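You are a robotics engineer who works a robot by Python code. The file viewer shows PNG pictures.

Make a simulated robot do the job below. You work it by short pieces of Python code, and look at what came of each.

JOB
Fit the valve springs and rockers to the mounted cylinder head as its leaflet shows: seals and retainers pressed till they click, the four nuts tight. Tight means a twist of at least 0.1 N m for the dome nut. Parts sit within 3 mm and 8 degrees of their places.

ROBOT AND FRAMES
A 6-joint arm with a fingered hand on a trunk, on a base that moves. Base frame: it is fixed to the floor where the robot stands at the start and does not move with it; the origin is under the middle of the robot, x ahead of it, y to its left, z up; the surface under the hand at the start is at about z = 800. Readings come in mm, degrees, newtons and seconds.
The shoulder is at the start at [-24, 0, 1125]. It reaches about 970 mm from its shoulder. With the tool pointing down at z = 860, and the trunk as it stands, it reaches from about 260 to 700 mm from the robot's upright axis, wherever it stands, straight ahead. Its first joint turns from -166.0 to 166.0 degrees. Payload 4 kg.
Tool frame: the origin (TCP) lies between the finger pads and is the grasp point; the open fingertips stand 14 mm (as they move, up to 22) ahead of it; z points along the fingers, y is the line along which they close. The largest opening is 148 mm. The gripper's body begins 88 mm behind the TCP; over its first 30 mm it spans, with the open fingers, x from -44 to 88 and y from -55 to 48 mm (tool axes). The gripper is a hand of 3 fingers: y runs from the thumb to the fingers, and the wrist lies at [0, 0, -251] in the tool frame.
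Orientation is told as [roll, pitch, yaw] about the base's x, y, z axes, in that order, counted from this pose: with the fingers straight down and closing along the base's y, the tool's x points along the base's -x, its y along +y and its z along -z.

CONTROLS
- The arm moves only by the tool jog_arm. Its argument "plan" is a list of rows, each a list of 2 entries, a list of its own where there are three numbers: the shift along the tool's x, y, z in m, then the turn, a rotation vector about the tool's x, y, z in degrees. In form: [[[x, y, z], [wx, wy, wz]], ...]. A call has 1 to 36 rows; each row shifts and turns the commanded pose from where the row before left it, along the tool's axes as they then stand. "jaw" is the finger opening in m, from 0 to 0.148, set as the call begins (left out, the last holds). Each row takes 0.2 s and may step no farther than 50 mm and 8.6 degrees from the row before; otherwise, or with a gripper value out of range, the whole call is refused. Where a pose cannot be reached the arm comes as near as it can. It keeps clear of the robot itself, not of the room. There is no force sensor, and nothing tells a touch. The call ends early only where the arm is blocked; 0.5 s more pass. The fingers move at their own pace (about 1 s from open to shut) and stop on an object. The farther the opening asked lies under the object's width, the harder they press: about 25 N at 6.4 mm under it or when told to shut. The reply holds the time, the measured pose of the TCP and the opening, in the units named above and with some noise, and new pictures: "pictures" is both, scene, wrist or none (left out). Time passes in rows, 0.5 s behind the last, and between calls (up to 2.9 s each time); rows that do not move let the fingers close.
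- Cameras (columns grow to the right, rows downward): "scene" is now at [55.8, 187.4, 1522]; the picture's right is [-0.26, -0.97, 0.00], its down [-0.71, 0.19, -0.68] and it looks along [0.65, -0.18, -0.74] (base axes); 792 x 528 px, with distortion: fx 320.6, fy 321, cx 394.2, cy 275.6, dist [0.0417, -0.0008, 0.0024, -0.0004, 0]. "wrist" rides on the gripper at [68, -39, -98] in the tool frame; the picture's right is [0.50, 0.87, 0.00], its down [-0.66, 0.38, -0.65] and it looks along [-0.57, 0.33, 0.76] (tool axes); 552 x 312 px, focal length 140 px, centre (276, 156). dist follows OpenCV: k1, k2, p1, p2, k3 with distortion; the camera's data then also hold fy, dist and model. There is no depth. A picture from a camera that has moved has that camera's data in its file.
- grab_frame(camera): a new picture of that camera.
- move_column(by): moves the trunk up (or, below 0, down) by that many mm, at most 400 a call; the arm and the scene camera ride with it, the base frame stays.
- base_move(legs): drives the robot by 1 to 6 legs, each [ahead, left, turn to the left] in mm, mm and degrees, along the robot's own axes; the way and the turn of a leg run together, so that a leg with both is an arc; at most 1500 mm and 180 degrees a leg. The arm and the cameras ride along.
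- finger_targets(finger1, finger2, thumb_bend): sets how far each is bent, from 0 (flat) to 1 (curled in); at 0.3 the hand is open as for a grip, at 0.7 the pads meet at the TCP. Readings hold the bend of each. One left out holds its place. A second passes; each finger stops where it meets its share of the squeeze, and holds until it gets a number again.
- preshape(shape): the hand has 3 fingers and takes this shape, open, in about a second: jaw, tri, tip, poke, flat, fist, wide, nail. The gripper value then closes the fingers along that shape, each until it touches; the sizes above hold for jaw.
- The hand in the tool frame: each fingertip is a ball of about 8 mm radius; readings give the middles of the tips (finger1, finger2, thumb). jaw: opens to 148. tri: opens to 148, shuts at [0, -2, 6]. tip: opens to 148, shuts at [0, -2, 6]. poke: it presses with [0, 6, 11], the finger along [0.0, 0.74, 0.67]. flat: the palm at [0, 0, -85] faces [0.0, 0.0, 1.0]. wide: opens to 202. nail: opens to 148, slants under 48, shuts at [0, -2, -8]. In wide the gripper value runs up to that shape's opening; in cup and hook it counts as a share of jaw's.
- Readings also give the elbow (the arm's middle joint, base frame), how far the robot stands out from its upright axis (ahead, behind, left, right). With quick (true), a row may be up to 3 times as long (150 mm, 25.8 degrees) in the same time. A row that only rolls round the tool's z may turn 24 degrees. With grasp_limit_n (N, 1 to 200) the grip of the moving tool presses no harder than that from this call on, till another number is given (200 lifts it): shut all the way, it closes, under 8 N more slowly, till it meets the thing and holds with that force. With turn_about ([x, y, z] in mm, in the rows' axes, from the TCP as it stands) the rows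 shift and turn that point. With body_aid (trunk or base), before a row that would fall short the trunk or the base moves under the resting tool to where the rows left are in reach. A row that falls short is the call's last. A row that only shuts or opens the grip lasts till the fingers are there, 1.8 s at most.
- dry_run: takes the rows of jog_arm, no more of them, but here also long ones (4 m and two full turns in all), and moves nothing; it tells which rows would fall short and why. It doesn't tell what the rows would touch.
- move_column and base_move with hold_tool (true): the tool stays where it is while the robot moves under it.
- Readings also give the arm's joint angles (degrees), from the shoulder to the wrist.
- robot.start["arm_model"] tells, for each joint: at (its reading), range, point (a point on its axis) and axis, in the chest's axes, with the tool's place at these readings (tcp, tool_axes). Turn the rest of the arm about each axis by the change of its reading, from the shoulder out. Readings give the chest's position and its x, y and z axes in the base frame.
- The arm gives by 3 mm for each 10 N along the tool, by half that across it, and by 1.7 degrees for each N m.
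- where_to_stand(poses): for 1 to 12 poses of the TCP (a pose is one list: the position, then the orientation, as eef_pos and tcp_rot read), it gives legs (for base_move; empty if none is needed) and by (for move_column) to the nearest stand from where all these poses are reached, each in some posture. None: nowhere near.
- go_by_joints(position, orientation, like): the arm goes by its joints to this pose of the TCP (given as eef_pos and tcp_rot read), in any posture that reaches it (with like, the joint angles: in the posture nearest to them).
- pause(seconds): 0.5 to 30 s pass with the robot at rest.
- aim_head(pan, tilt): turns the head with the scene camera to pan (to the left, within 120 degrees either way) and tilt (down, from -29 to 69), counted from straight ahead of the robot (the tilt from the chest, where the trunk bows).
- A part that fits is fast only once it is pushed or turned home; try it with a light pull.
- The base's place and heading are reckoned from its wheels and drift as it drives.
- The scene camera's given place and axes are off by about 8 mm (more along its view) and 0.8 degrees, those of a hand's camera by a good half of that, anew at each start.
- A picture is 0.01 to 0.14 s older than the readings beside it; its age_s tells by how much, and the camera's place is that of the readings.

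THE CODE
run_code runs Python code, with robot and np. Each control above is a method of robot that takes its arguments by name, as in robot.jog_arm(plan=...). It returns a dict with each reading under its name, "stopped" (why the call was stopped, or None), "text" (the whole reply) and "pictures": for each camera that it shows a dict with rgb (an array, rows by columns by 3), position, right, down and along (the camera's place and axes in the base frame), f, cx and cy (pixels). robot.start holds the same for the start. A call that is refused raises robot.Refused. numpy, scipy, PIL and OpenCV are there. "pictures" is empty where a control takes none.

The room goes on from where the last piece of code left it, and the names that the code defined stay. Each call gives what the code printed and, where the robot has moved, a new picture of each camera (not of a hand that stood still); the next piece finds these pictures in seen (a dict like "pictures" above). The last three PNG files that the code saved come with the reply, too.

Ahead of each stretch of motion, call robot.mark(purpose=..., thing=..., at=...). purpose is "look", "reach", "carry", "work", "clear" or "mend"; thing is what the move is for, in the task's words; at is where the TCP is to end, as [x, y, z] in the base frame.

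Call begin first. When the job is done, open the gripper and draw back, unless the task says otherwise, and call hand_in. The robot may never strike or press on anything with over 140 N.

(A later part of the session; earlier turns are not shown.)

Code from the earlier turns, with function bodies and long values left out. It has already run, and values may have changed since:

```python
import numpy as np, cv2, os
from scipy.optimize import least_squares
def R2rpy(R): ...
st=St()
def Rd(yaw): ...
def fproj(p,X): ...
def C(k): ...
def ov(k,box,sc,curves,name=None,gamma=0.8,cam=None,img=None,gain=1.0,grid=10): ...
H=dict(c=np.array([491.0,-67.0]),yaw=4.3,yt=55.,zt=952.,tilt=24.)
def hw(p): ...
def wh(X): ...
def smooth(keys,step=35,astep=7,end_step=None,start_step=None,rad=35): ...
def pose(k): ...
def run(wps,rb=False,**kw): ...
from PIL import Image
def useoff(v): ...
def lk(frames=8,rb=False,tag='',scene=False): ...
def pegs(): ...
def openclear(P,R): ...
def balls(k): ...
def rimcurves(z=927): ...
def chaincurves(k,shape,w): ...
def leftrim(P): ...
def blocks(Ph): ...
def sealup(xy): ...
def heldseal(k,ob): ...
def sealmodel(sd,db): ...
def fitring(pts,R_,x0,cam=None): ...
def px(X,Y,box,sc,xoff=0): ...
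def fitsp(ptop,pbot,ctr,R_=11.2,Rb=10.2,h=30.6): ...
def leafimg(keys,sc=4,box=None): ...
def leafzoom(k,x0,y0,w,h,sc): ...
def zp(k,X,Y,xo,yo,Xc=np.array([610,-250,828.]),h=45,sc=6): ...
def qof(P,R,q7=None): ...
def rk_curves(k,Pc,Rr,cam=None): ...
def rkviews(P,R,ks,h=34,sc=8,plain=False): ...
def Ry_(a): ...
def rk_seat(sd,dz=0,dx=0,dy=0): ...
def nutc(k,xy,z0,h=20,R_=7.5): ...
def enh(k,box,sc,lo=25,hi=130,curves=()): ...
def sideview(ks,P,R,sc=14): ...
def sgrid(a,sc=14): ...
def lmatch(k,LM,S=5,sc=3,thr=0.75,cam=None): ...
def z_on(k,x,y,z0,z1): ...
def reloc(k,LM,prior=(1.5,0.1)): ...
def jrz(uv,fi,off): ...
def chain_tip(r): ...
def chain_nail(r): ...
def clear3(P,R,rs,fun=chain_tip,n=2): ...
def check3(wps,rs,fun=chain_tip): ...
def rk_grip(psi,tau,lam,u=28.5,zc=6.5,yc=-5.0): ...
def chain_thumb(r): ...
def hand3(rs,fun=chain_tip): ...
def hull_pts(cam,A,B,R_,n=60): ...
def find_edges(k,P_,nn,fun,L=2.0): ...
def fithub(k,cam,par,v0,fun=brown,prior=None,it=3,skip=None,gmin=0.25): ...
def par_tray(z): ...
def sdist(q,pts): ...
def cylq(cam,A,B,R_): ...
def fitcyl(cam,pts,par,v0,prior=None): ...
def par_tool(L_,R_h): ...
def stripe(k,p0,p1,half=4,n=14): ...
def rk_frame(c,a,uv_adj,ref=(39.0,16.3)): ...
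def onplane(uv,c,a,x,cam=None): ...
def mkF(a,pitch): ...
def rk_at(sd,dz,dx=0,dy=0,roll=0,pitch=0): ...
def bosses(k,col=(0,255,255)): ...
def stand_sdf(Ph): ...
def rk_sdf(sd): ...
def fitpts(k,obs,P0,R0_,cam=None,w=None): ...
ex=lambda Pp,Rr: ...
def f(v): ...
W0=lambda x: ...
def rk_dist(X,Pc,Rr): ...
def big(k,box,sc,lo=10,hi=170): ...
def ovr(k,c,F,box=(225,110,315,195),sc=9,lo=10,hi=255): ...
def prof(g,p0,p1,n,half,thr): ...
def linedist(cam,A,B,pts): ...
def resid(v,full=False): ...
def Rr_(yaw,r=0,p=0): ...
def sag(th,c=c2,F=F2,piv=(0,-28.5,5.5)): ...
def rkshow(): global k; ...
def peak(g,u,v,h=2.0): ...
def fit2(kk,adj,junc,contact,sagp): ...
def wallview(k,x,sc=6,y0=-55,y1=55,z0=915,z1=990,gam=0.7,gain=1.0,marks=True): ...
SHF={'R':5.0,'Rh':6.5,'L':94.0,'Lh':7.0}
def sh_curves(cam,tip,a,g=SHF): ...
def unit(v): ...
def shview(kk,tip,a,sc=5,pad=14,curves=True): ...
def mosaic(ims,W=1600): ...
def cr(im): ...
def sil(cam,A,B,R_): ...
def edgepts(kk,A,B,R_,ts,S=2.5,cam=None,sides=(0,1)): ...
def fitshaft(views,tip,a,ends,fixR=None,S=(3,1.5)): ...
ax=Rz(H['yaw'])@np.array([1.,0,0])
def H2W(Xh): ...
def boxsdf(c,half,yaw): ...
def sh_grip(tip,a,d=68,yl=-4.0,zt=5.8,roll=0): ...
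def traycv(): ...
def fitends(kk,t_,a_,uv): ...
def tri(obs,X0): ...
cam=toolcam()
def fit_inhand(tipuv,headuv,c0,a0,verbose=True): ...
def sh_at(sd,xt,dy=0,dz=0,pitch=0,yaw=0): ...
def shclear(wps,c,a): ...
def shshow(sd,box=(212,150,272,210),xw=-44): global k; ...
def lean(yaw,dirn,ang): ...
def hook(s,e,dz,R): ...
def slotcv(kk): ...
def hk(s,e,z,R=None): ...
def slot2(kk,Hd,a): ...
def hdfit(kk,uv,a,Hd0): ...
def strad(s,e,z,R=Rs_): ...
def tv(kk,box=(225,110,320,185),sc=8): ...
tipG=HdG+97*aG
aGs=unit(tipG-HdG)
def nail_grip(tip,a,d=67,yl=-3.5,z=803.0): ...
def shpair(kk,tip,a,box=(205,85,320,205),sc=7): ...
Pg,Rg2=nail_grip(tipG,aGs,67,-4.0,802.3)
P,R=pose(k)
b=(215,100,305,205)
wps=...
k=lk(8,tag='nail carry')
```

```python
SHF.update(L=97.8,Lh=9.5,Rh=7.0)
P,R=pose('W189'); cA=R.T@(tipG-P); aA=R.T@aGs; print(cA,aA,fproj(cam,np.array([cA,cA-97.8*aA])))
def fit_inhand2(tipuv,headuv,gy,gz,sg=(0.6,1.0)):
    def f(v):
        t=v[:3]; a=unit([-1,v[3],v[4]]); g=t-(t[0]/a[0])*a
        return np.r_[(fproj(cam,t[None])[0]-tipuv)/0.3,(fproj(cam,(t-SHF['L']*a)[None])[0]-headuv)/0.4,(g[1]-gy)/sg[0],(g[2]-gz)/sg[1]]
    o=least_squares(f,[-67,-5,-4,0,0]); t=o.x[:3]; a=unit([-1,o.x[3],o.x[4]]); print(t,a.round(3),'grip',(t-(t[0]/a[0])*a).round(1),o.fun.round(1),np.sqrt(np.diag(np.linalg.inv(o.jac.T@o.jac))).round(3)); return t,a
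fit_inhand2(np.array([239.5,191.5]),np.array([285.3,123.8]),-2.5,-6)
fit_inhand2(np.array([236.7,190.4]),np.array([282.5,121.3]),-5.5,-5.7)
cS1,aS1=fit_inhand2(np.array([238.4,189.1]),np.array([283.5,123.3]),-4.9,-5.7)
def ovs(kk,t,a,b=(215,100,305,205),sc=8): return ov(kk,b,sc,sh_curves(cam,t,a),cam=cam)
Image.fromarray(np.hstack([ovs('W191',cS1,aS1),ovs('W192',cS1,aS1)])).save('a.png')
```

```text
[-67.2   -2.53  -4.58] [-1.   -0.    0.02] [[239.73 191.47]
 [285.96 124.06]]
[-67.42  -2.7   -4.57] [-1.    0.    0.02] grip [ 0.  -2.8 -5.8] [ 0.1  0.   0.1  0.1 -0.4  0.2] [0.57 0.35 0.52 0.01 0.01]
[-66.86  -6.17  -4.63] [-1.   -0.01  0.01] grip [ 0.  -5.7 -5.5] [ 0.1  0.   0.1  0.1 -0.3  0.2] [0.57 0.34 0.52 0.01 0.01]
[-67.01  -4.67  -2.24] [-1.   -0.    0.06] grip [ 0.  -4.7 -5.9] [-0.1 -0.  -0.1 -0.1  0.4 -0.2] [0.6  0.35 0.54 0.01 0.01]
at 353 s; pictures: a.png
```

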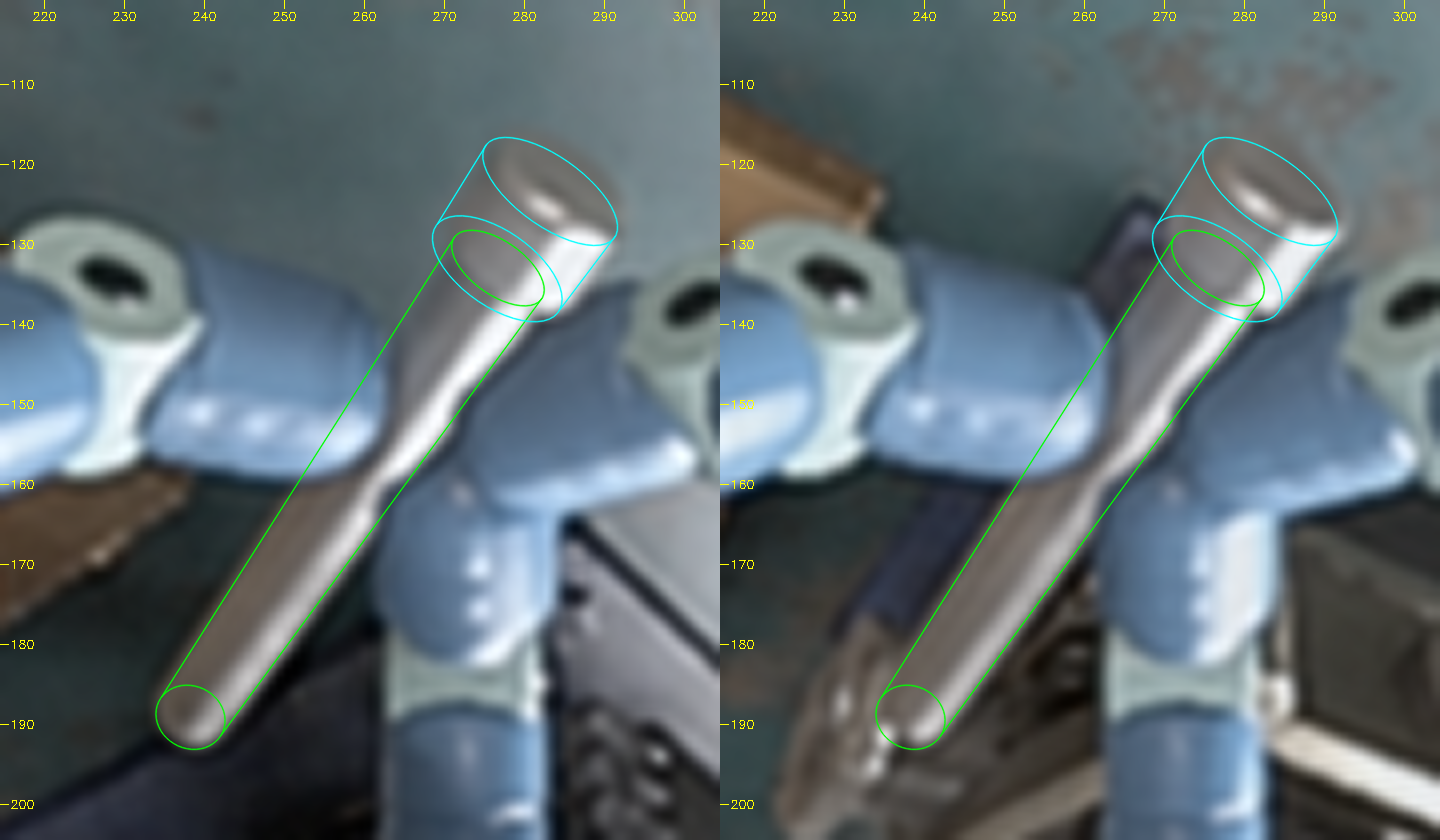

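```python
ims=[wallview('W182',x,10,-45,5,930,980,0.7,1.3) for x in (-40,-42,-44)]+[wallview('W64',x,10,-45,5,930,980,0.7,1.3) for x in (-40,-42,-44)]
Image.fromarray(np.vstack([np.hstack(ims[:3]),np.hstack(ims[3:])])).save('a.png')
Image.fromarray(np.hstack([enh('W182',(224,174,250,200),28,10,120),enh('W182',(224,174,250,200),28,10,250)])).save('b.png')
print(wh(np.array(C('W64')['position'])),wh(np.array(C('W182')['position'])))
```

```text
[-160.83  158.43  966.99] [-197.06  -53.76 1057.  ]
at 353 s; pictures: a.png, b.png
```

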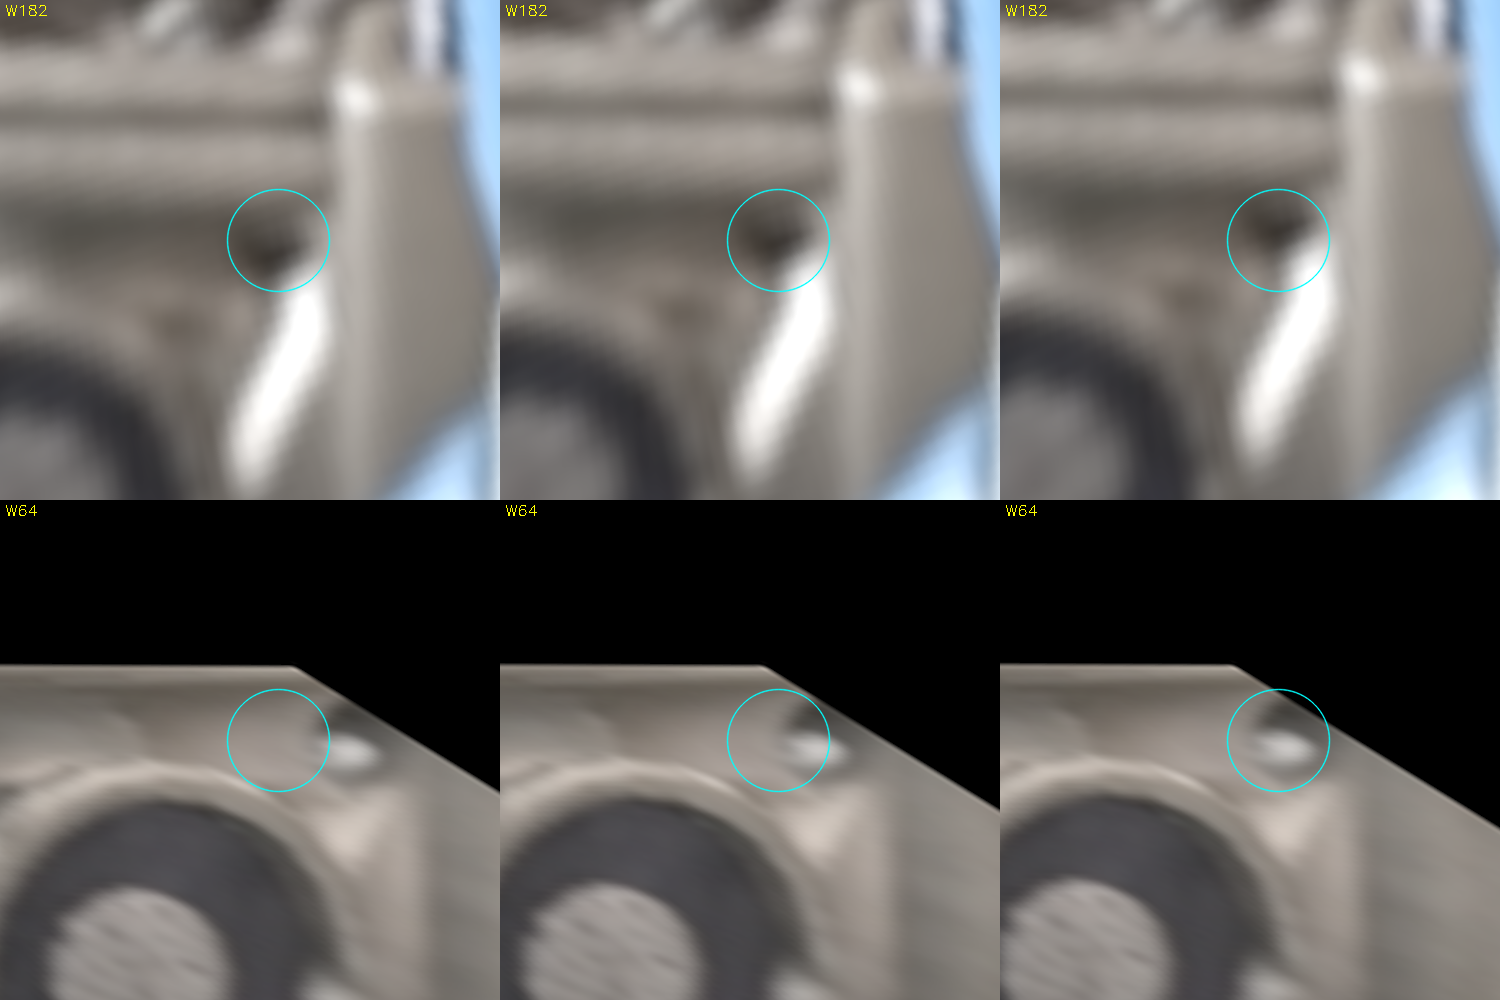

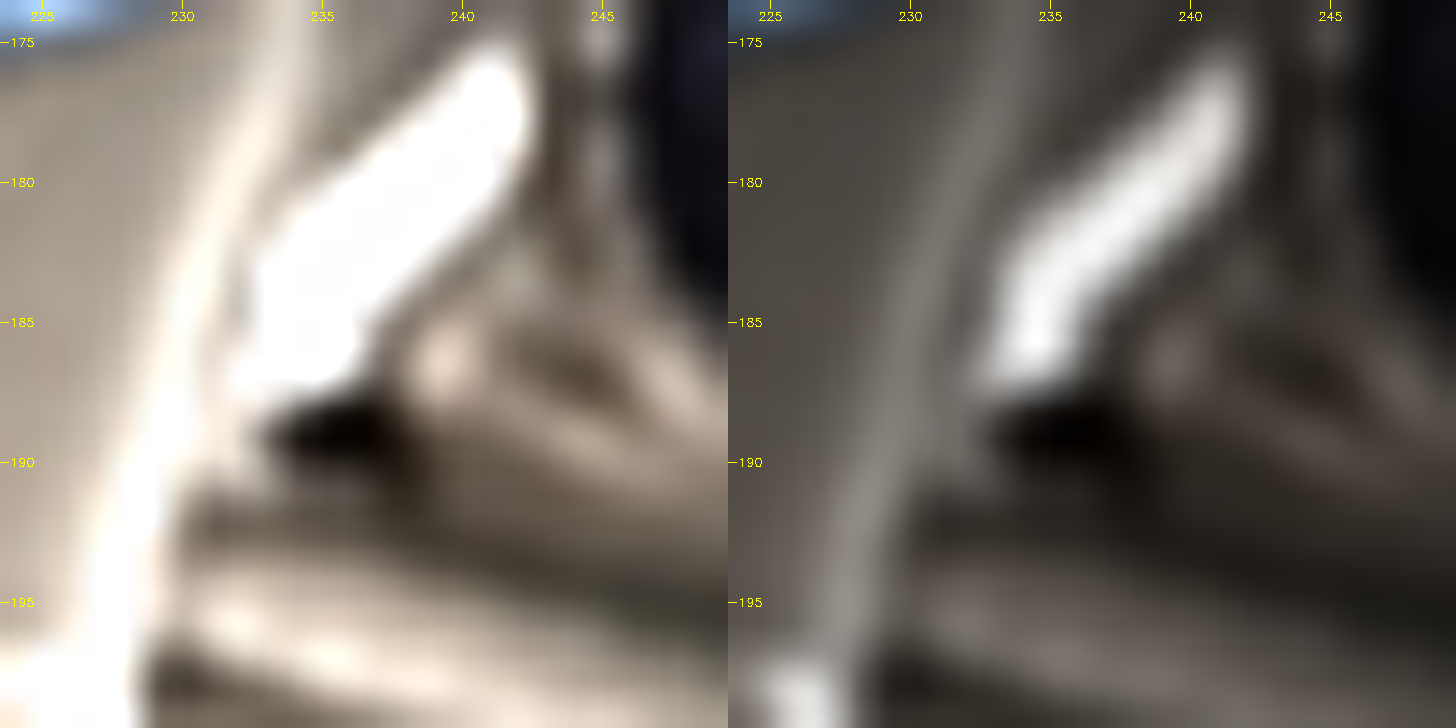

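```python
useoff((0.8,-1.5,0.5))
w=sh_at(-1,-54); print(w[0],R2rpy(w[1]))
keys=[(st.P.copy(),st.R.copy()),(np.array([358,-165,960.]),Rd(7)),(sh_at(-1,-70,-6,4)[0],w[1]),(sh_at(-1,-62,0,0.5)[0],w[1]),w[:2]]
wps=smooth(keys,24,8,5,15,rad=20)
for w_ in wps: print(w_[0].round(1),np.round(R2rpy(w_[1]),1))
check3(wps,(9,7,15),chain_nail); print(shclear(wps,cS1,aS1))
for ins in (15,20,24): q=sh_at(-1,-44+ins); print(ins,clear3(q[0],q[1],(9,7,15),chain_nail,2),clear3(q[0],q[1],(20,20,20),chain_nail,1))
r=run(wps)
shshow(-1,(215,165,270,215))
```

```text
[372.95 -96.92 950.09] [-0.   -3.14  4.84]
[ 360.6 -175.6  948.4] [0. 0. 8.]
[ 358.1 -157.   958.3] [-0.  -0.4  6.7]
[ 357.8 -135.4  957.1] [-0.  -1.5  5.9]
[ 357.6 -115.   955.1] [-0.  -2.6  5.2]
[ 360.2 -101.9  952.8] [-0.  -3.1  4.8]
[367.3 -97.5 950.5] [-0.  -3.1  4.8]
[372.9 -96.9 950.1] [-0.  -3.1  4.8]
rows 7 min clear (25.5, 'cboss', 'f2l2') at row 6
[(np.float64(3.5), 'wall', 6), (np.float64(9.1), 'wall', 5), (np.float64(15.5), 'tower', 4), (np.float64(17.5), 'tower', 3)]
15 [(9.9, 'wall', 'f1l1'), (22.0, 'tower', 'f1l0')] [(3.4, 'wall', 'f1l1')]
20 [(6.1, 'wall', 'f1l1'), (20.5, 'tower', 'f1l1')] [(-0.9, 'wall', 'f1l1')]
24 [(2.8, 'wall', 'f1l1'), (19.8, 'tower', 'f1l1')] [(-4.6, 'wall', 'f1l1')]
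t 354.4 pos [374.6, -98.9, 952.7] rot [-0.1, -2.9, 4.9] w 8.5 stop None | err [ 1.65 -1.98  2.61] aerr [-0.12  0.23  0.05] | q [15.1, 13.4, 0.0, 123.9, 5.3, 32.7, -114.3]
  tips [[8.0, 5.2, -9.8], [-3.2, 6.2, -8.8], [0.5, -15.3, -8.2]] [0.74, 0.75, 0.59]
  loc W193 [-1.01  0.56 -0.48  0.02  0.04  0.03] n {'table': 78} med 0.26 sd [0.33 0.33 0.25]
  true [374.41 -99.08 951.63] true-cmd [ 1.46 -2.16  1.55] [-0.19  0.26  0.23]
  raw offset [ 2.26 -3.66  2.05] shaft
tip in H [-52.68 -24.79 957.24] axis [ 1.    0.   -0.01]
at 354 s; pictures: scene, wrist, a.png, c.png
```

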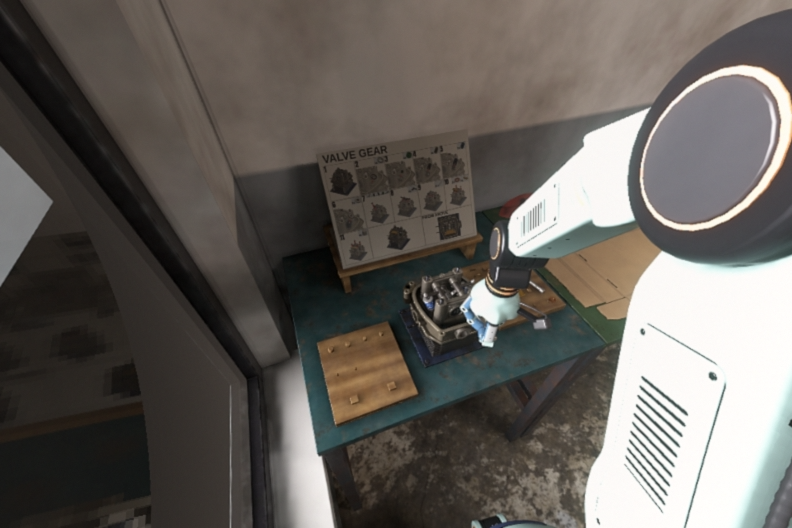

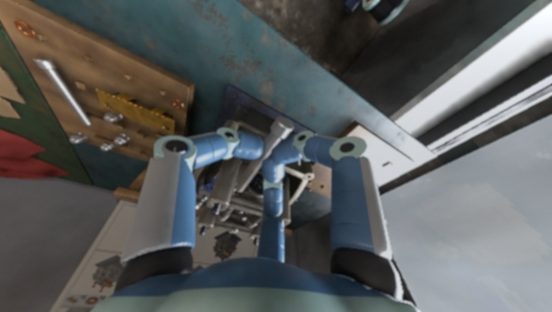

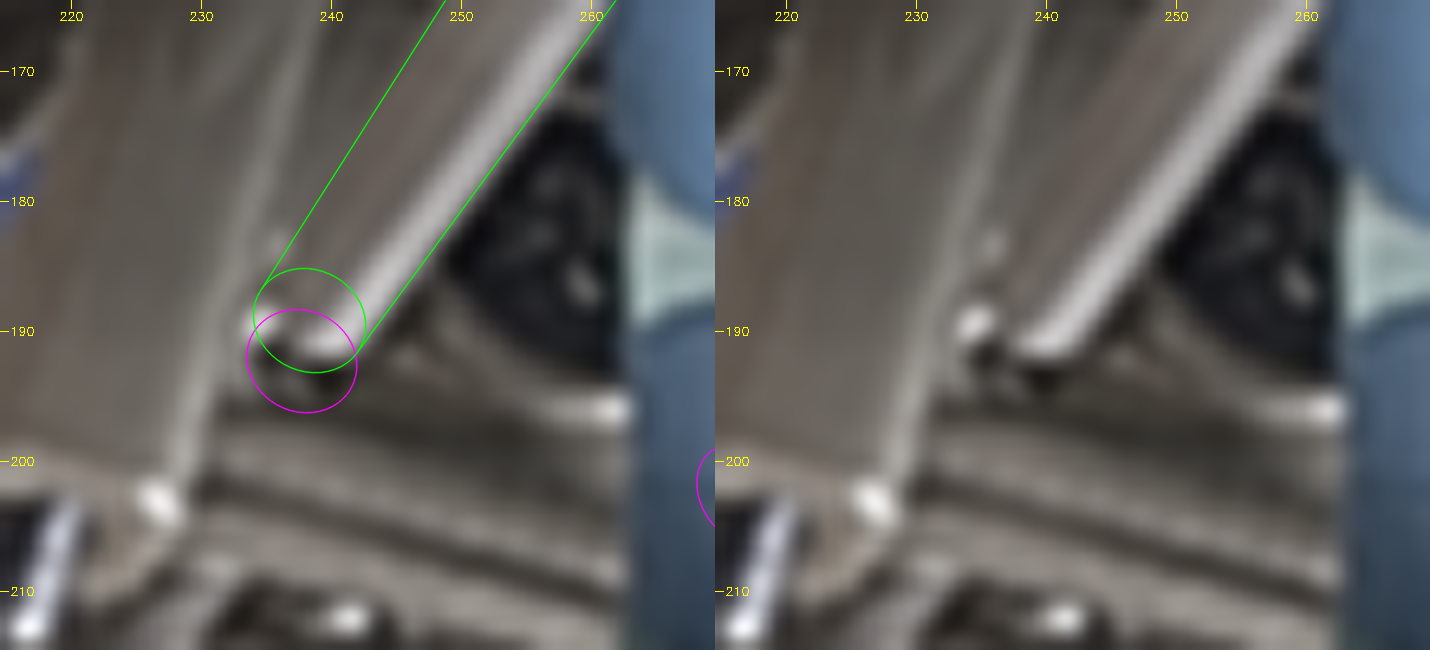

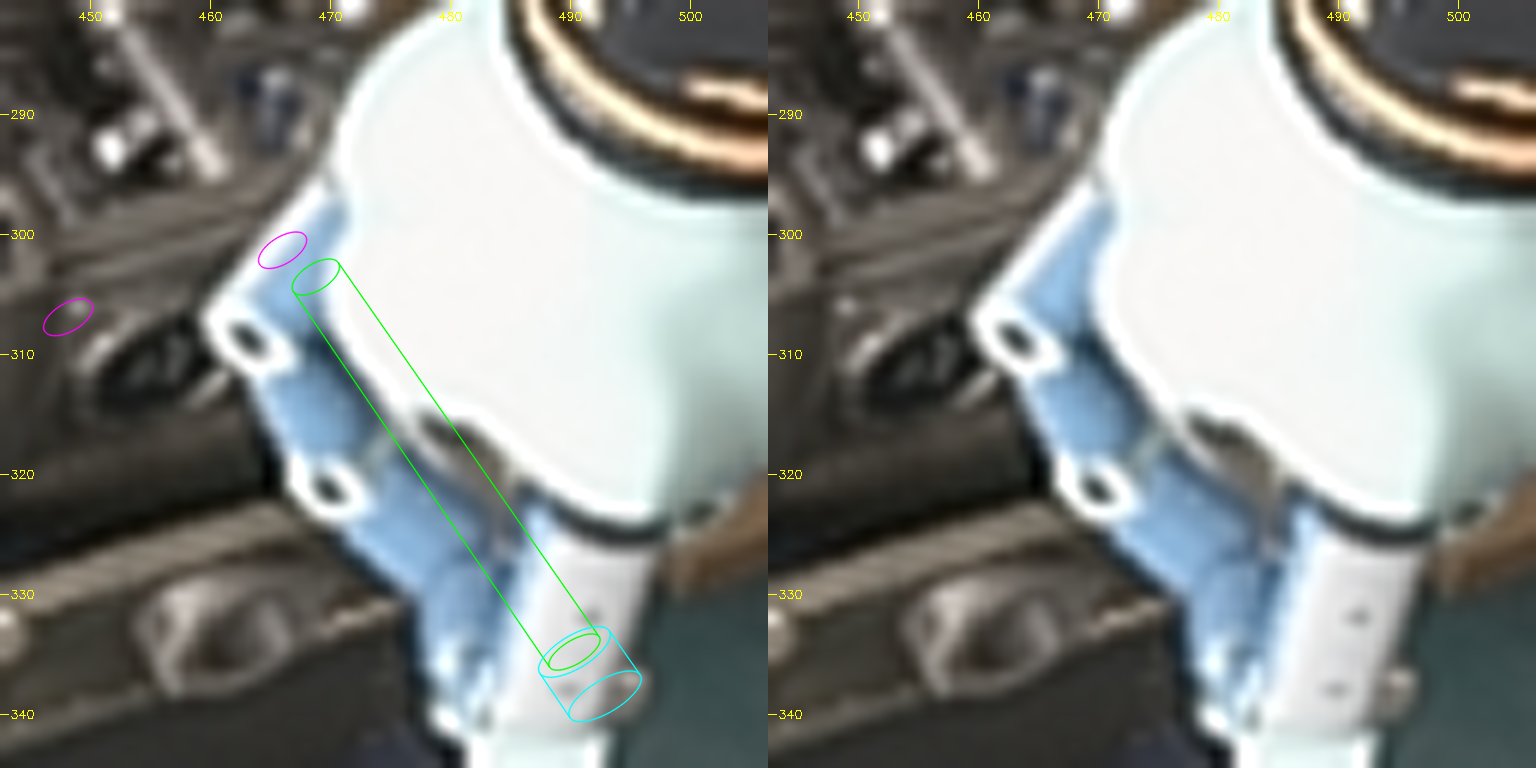

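```python
cS1,aS1=fit_inhand2(np.array([238.6,188.5]),np.array([283.5,123.3]),-4.9,-5.7)
useoff((2.2,-3.6,2.0))
r=run([sh_at(-1,-50),sh_at(-1,-47)])
shshow(-1,(215,165,270,215))
```

```text
[-66.83  -4.64  -1.53] [-1.    0.    0.07] grip [ 0.  -4.7 -5.9] [-0.1 -0.  -0.1 -0.1  0.3 -0.2] [0.61 0.35 0.55 0.01 0.01]
t 355.1 pos [380.0, -96.3, 949.2] rot [-0.1, -3.8, 5.0] w 8.5 stop None | err [-0.12 -0.03 -0.93] aerr [-0.1  -0.08  0.22] | q [14.6, 13.7, 0.0, 123.8, 5.9, 31.6, -114.2]
  tips [[8.0, 5.2, -9.8], [-3.2, 6.2, -8.8], [0.5, -15.3, -8.2]] [0.74, 0.75, 0.59]
  loc W194 [-0.06 -0.25 -0.54 -0.02  0.    0.01] n {'table': 69} med 0.26 sd [0.33 0.34 0.27]
  true [379.27 -96.29 949.93] true-cmd [-0.85 -0.02 -0.2 ] [-0.13 -0.12  0.24]
  raw offset [ 1.35 -3.62  1.8 ] shaft
tip in H [-47.84 -22.46 955.94] axis [1. 0. 0.]
at 355 s; pictures: scene, wrist, a.png, c.png
```

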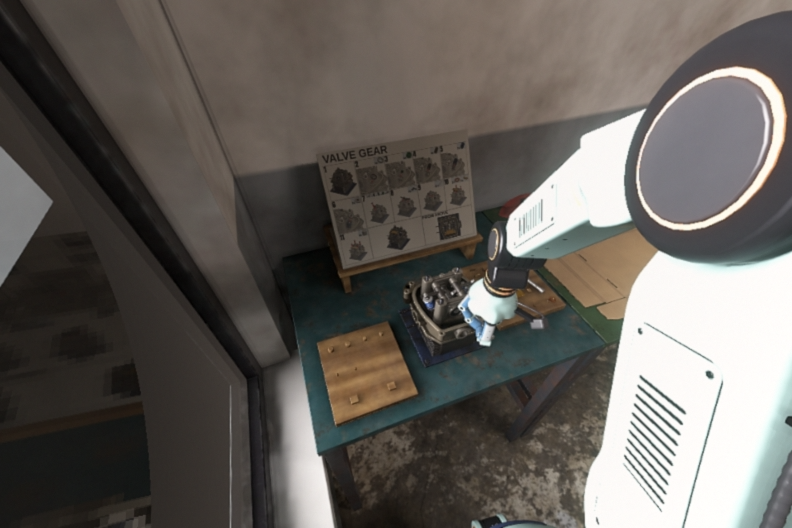

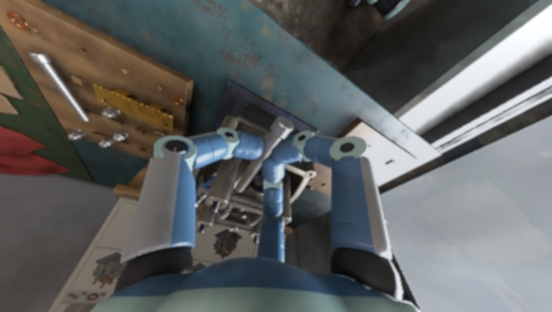

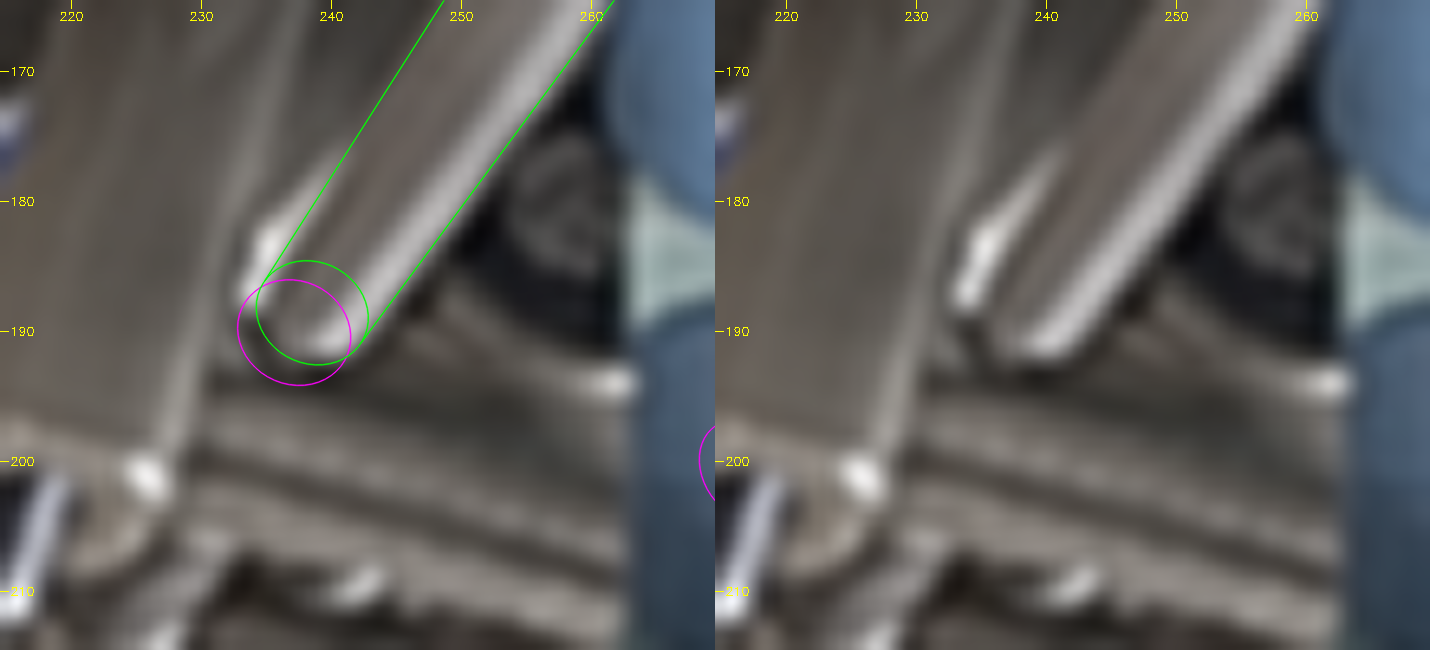

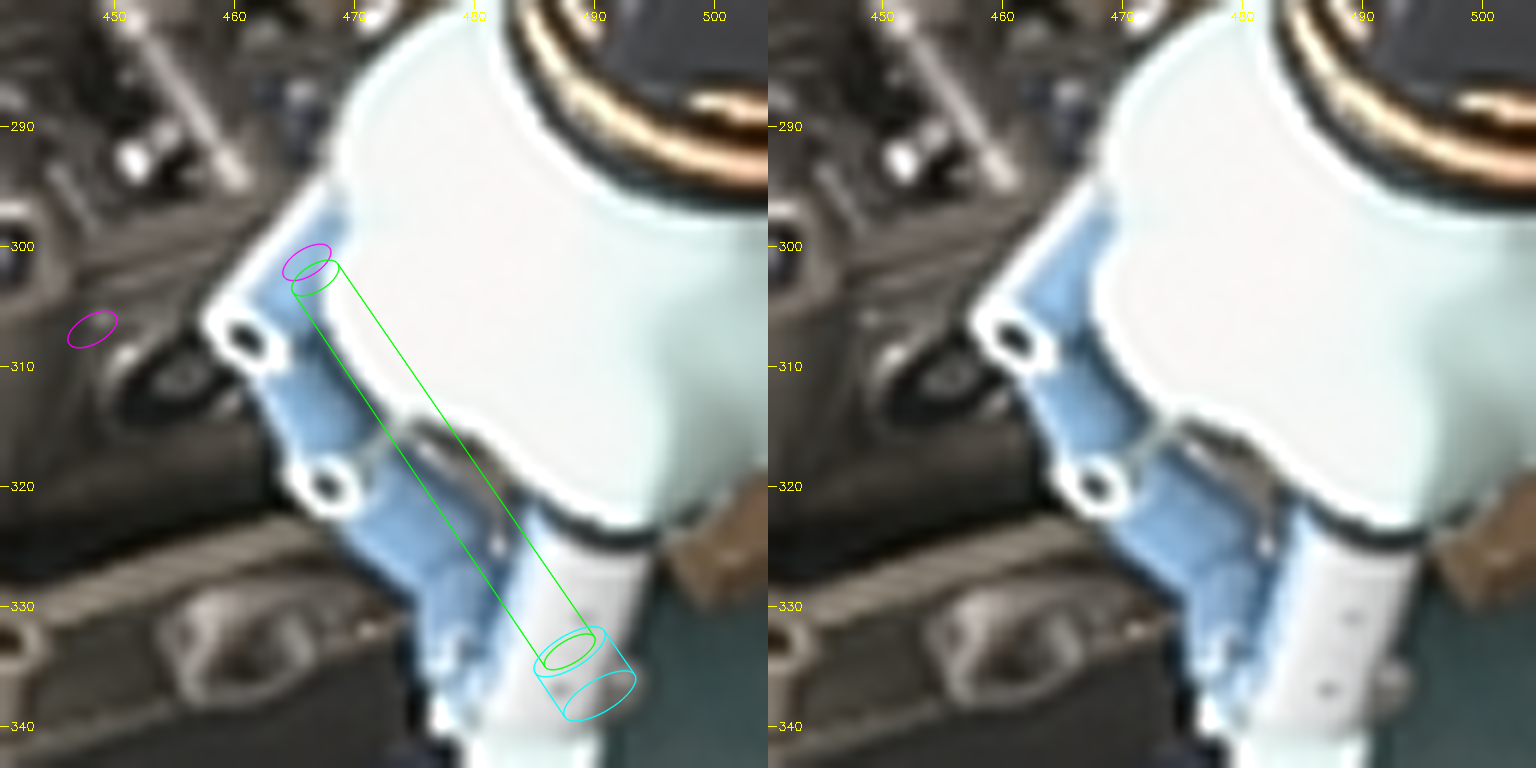

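```python
robot.mark(purpose="work", thing="shaft", at=[float(x) for x in sh_at(-1,-24)[0]])
useoff((1.4,-3.4,1.8))
r=run([sh_at(-1,-45),sh_at(-1,-42),sh_at(-1,-39)])
shshow(-1,(215,165,270,215))
Image.fromarray(np.hstack([ovs('W194',cS1,aS1),ovs(k,cS1,aS1)])).save('c.png')
```

```text
t 356.0 pos [389.0, -95.8, 950.1] rot [-0.1, -3.8, 5.0] w 8.5 stop None | err [ 0.91 -0.2  -0.03] aerr [-0.1  -0.08  0.22] | q [14.2, 14.6, 0.0, 122.3, 5.6, 32.2, -113.7]
  tips [[8.0, 5.2, -9.8], [-3.2, 6.2, -8.8], [0.5, -15.3, -8.2]] [0.74, 0.75, 0.59]
  loc W195 [-0.36  0.7   0.09  0.01  0.01  0.12] n {'table': 61} med 0.25 sd [0.33 0.34 0.29]
  true [387.52 -95.65 950.28] true-cmd [-0.57 -0.06  0.15] [-0.13 -0.14  0.22]
  raw offset [ 0.83 -3.46  1.95] shaft
tip in H [-39.56 -22.54 956.31] axis [1. 0. 0.]
at 356 s; pictures: scene, wrist, a.png, c.png
```

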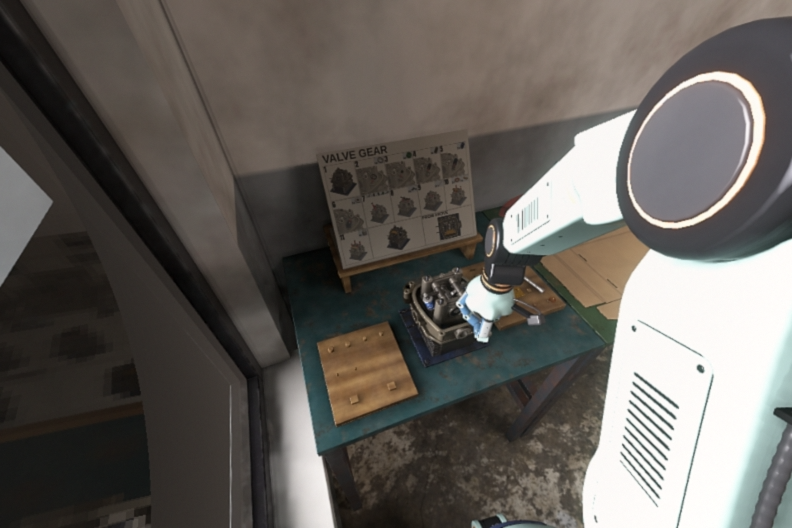

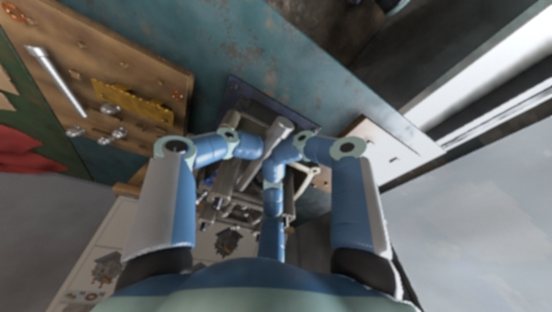

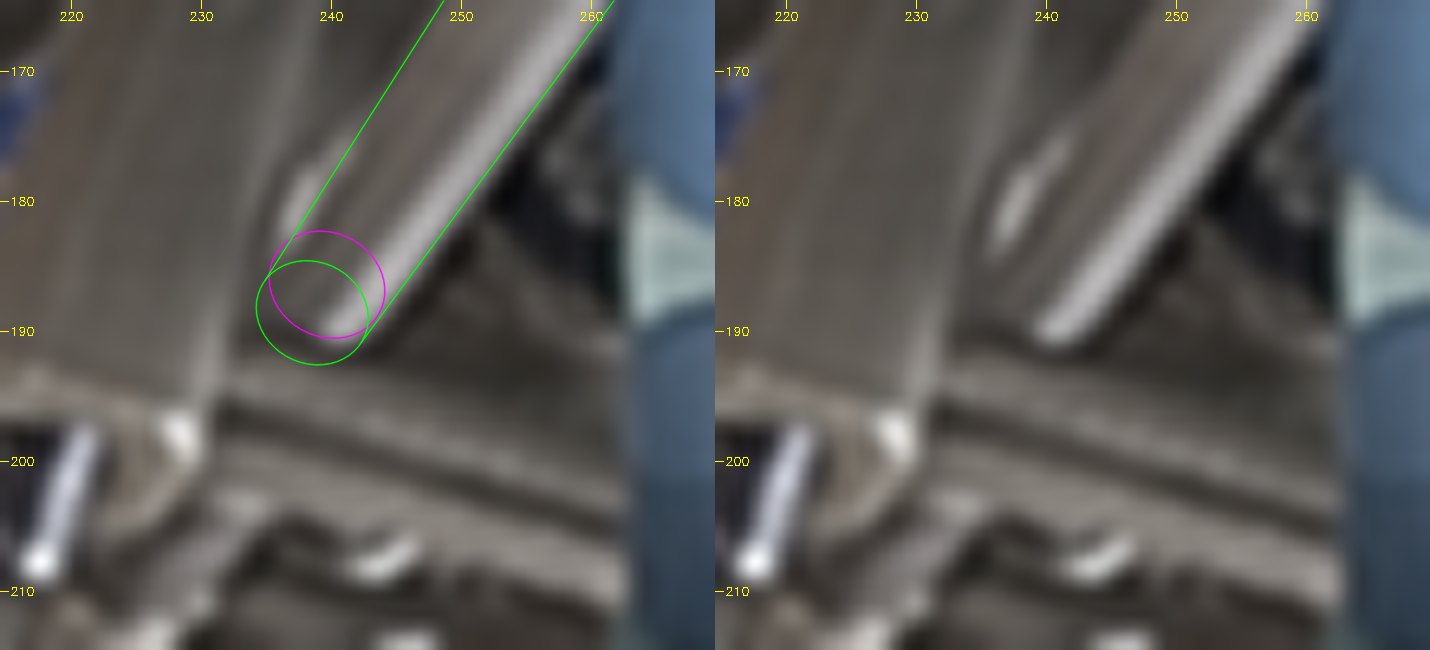

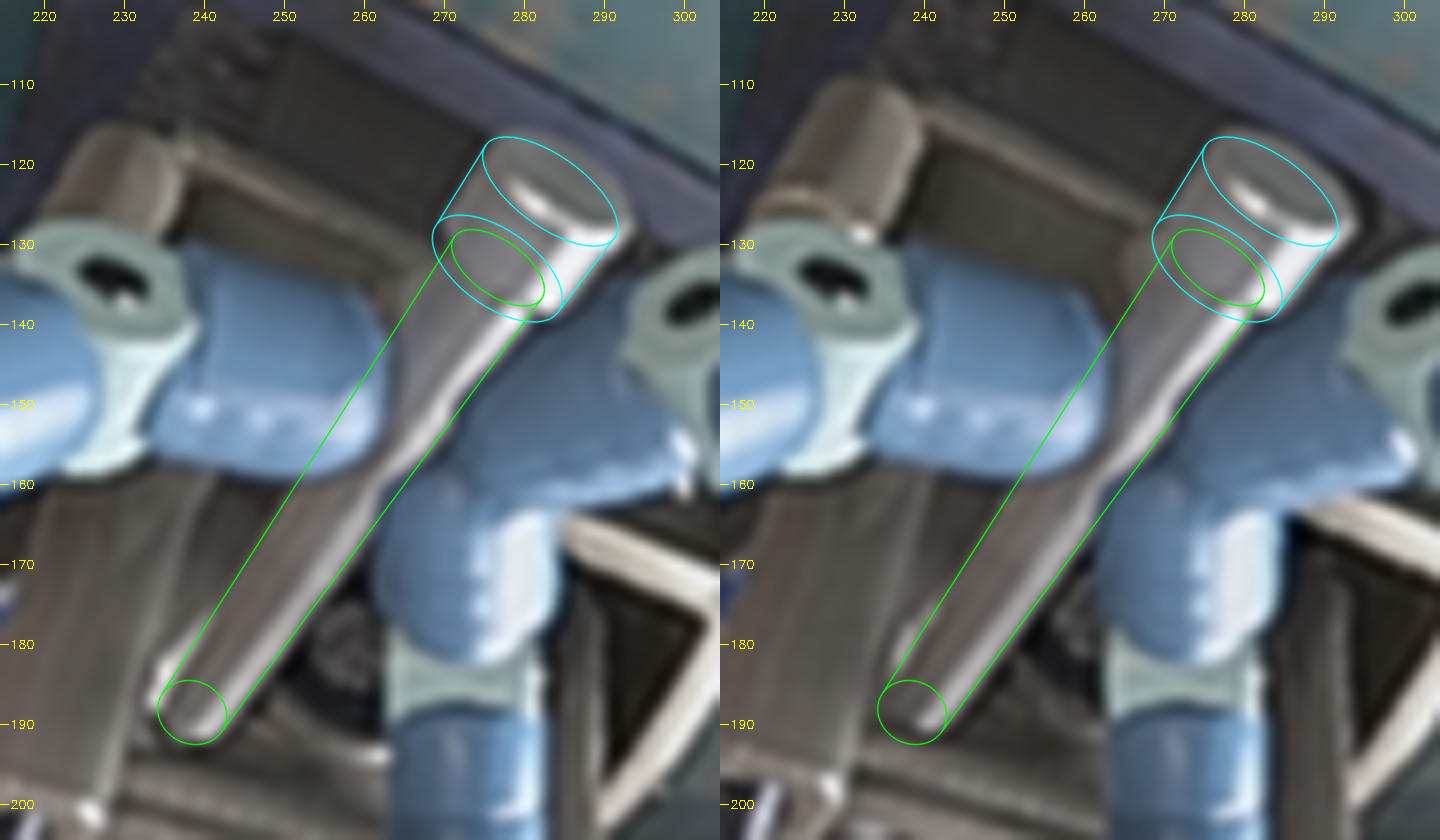

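```python
useoff((0.9,-3.35,2.0))
r=run([sh_at(-1,-35),sh_at(-1,-30),sh_at(-1,-24.5)])
shshow(-1,(215,165,270,215))
Image.fromarray(np.hstack([ovs('W194',cS1,aS1),ovs(k,cS1,aS1)])).save('c.png')
```

```text
t 357.0 pos [404.1, -94.4, 950.6] rot [-0.1, -3.8, 5.0] w 8.5 stop None | err [ 1.56 -0.02  0.47] aerr [-0.1  -0.08  0.22] | q [13.4, 16.2, 0.0, 119.4, 5.2, 33.5, -112.5]
  tips [[8.0, 5.2, -9.8], [-3.2, 6.2, -8.8], [0.5, -15.3, -8.2]] [0.74, 0.75, 0.59]
  loc W196 [-0.33  0.4  -1.24 -0.    0.01  0.07] n {'table': 47} med 0.29 sd [0.33 0.34 0.38]
  true [403.61 -94.1  950.33] true-cmd [1.08 0.27 0.2 ] [-0.08 -0.01  0.11]
  raw offset [ 1.98 -3.08  2.2 ] shaft
tip in H [-23.4  -22.48 956.22] axis [1. 0. 0.]
at 357 s; pictures: scene, wrist, a.png, c.png
```

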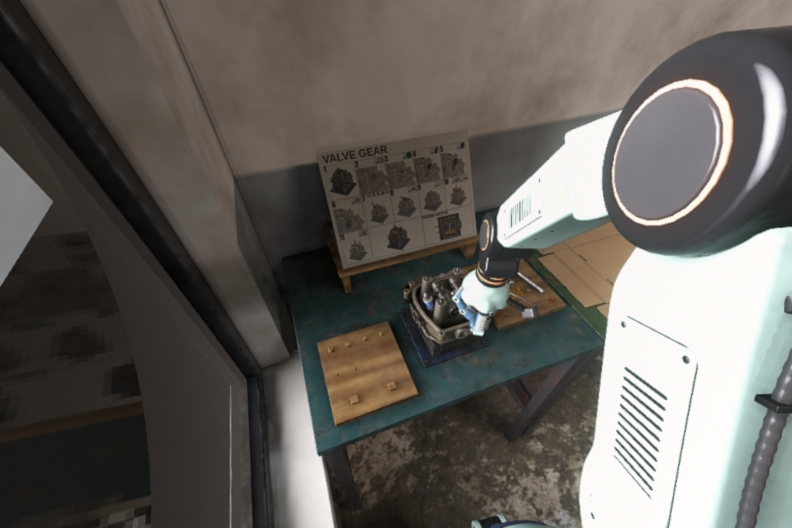

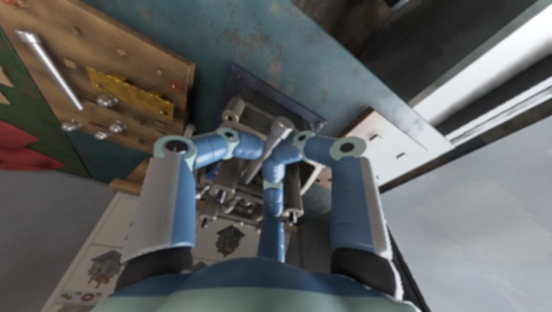

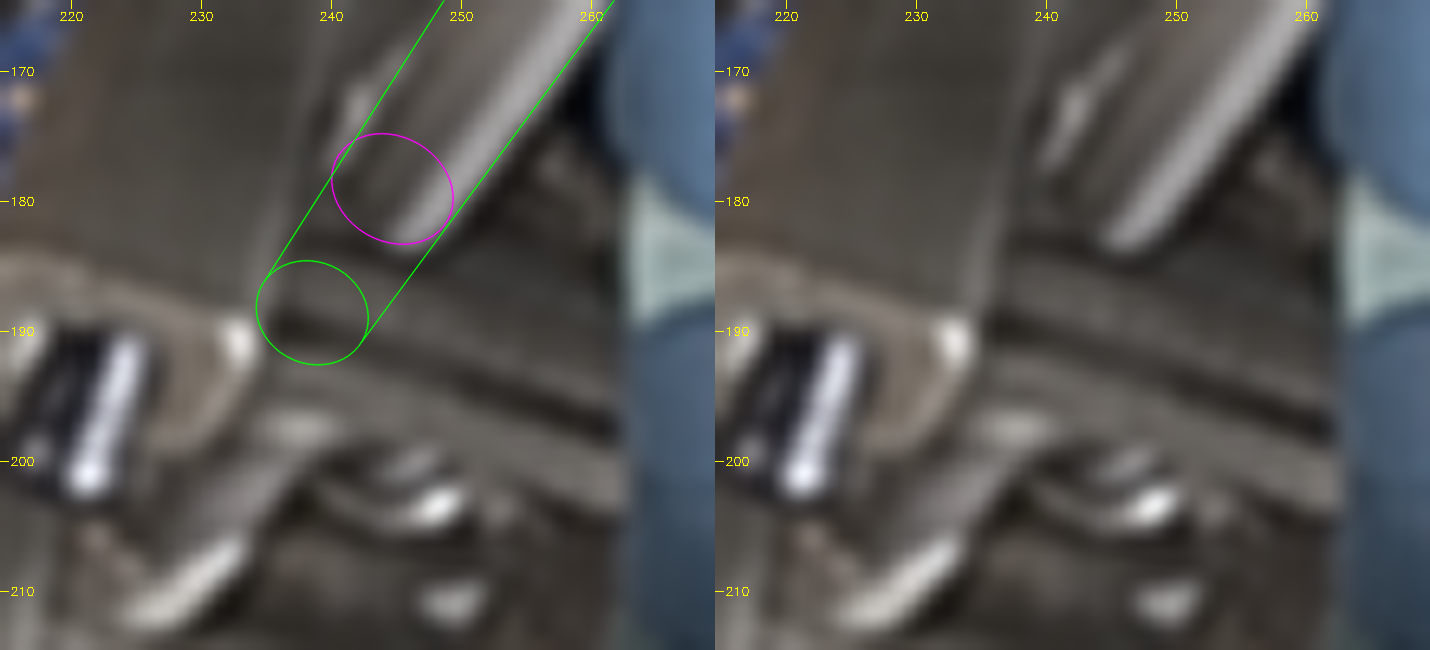

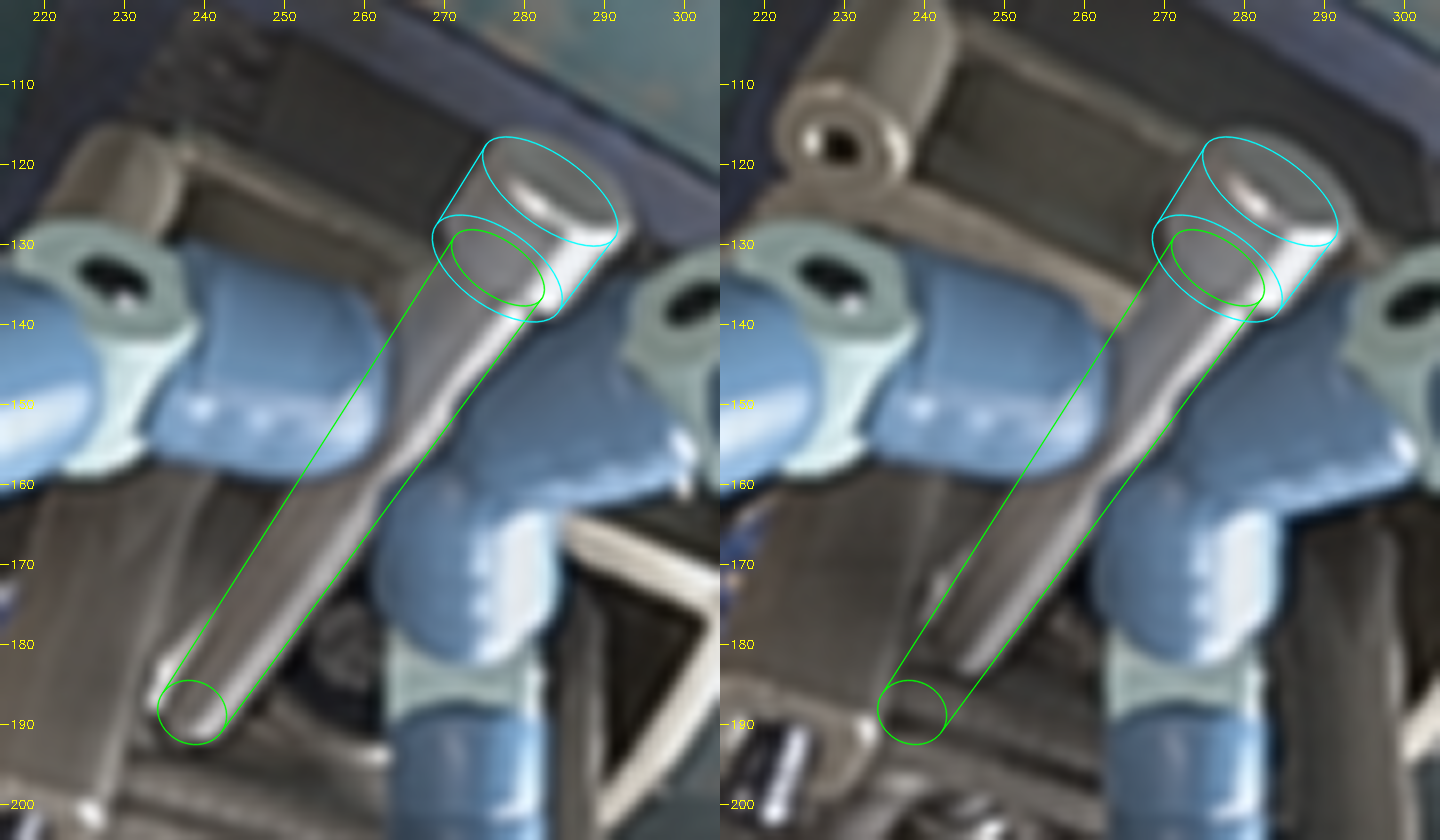

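```python
PK=np.array([0,0.1,5.6])
def push_at(sd,xf,tilt=15,dy=0,dz=0,yaw=None):
    """poke pose whose ball touches a face at x_H=xf"""
    R=lean(H['yaw']-90 if yaw is None else yaw,180+H['yaw'],tilt); return (hw([xf-8,sd*H['by']+dy,H['bz']+dz])-R@PK,R,50)
print([j['range'] for j in robot.start['arm_model']['joints']] if 'joints' in robot.start['arm_model'] else robot.start['arm_model'])
print(st.last['stands out'])
for sd in (-1,1):
  for tl in (5,15,25):
    for xf in (-128,-53):
        w=push_at(sd,xf,tl); print(sd,tl,xf,w[0].round(0),qof(w[0],w[1],-20))
```

```text
{'at': [-11.62, -6.85, 0.0, 115.26, -1.7, 64.15, -77.74], 'range': [[-164.0, 164.0], [-84.0, 118.0], [0.0, 0.0], [2.0, 147.0], [-164.0, 164.0], [-115.0, 115.0], [-172.0, 172.0]], 'point': [[30.0, 0.0, -167.5], [30.0, 0.0, 0.0], [16.9, -2.7, 111.5], [23.2, -1.4, 376.3], [137.8, 22.2, 377.4], [356.2, 67.1, 303.2], [365.5, 67.1, 233.8]], 'axis': [[0.0, 0.0, -1.0], [-0.2014, 0.9795, 0.0], [0.0, 0.0, 0.0], [-0.2014, 0.9795, 0.0], [0.9294, 0.1911, -0.3158], [-0.2105, 0.9772, -0.0282], [0.1325, 0.0, -0.9912]], 'slides': [False, False, False, False, False, False, False], 'tcp': [389.4, 67.1, 54.7], 'tool_axes': [[-0.9912, 0.0, -0.1325], [0.0, 1.0, 0.0], [0.1325, 0.0, -0.9912]]}
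[457.0, 278.0, 352.0, 260.0]
-1 5 -128 [ 358. -103.  962.] (array([ 17.,  10.,   0., 128.,   8.,  31., -28.]), 0.0)
-1 5 -53 [432. -97. 962.] (array([ 13.,  18.,   0., 114.,   6.,  36., -22.]), 0.0)
-1 15 -128 [ 357. -103.  961.] (array([ 20.,   6.,   0., 136.,  27.,  19., -49.]), 0.0)
-1 15 -53 [431. -97. 961.] (array([ 15.,  14.,   0., 123.,  18.,  23., -35.]), 0.0)
-1 25 -128 [ 356. -103.  961.] (array([  23.,    5.,    0.,  143., -100.,  -14.,   77.]), 0.0)
-1 25 -53 [430. -97. 961.] (array([ 17.,  12.,   0., 131.,  59.,  13., -78.]), 0.0)
1 5 -128 [354. -57. 962.] (array([ 10.,   8.,   0., 130.,   5.,  29., -19.]), 0.0)
1 5 -53 [428. -51. 962.] (array([  7.,  16.,   0., 117.,   3.,  35., -15.]), 0.0)
1 15 -128 [353. -58. 961.] (array([ 12.,   4.,   0., 138.,  21.,  16., -35.]), 0.0)
1 15 -53 [428. -51. 961.] (array([  9.,  12.,   0., 125.,  13.,  21., -25.]), 0.0)
1 25 -128 [352. -58. 961.] (array([ 14.,   3.,   0., 146., -92., -10.,  75.]), 0.0)
1 25 -53 [427. -51. 961.] (array([ 10.,  10.,   0., 133.,  57.,   9., -70.]), 0.0)
at 357 s; pictures: none, as the robot has not moved
```

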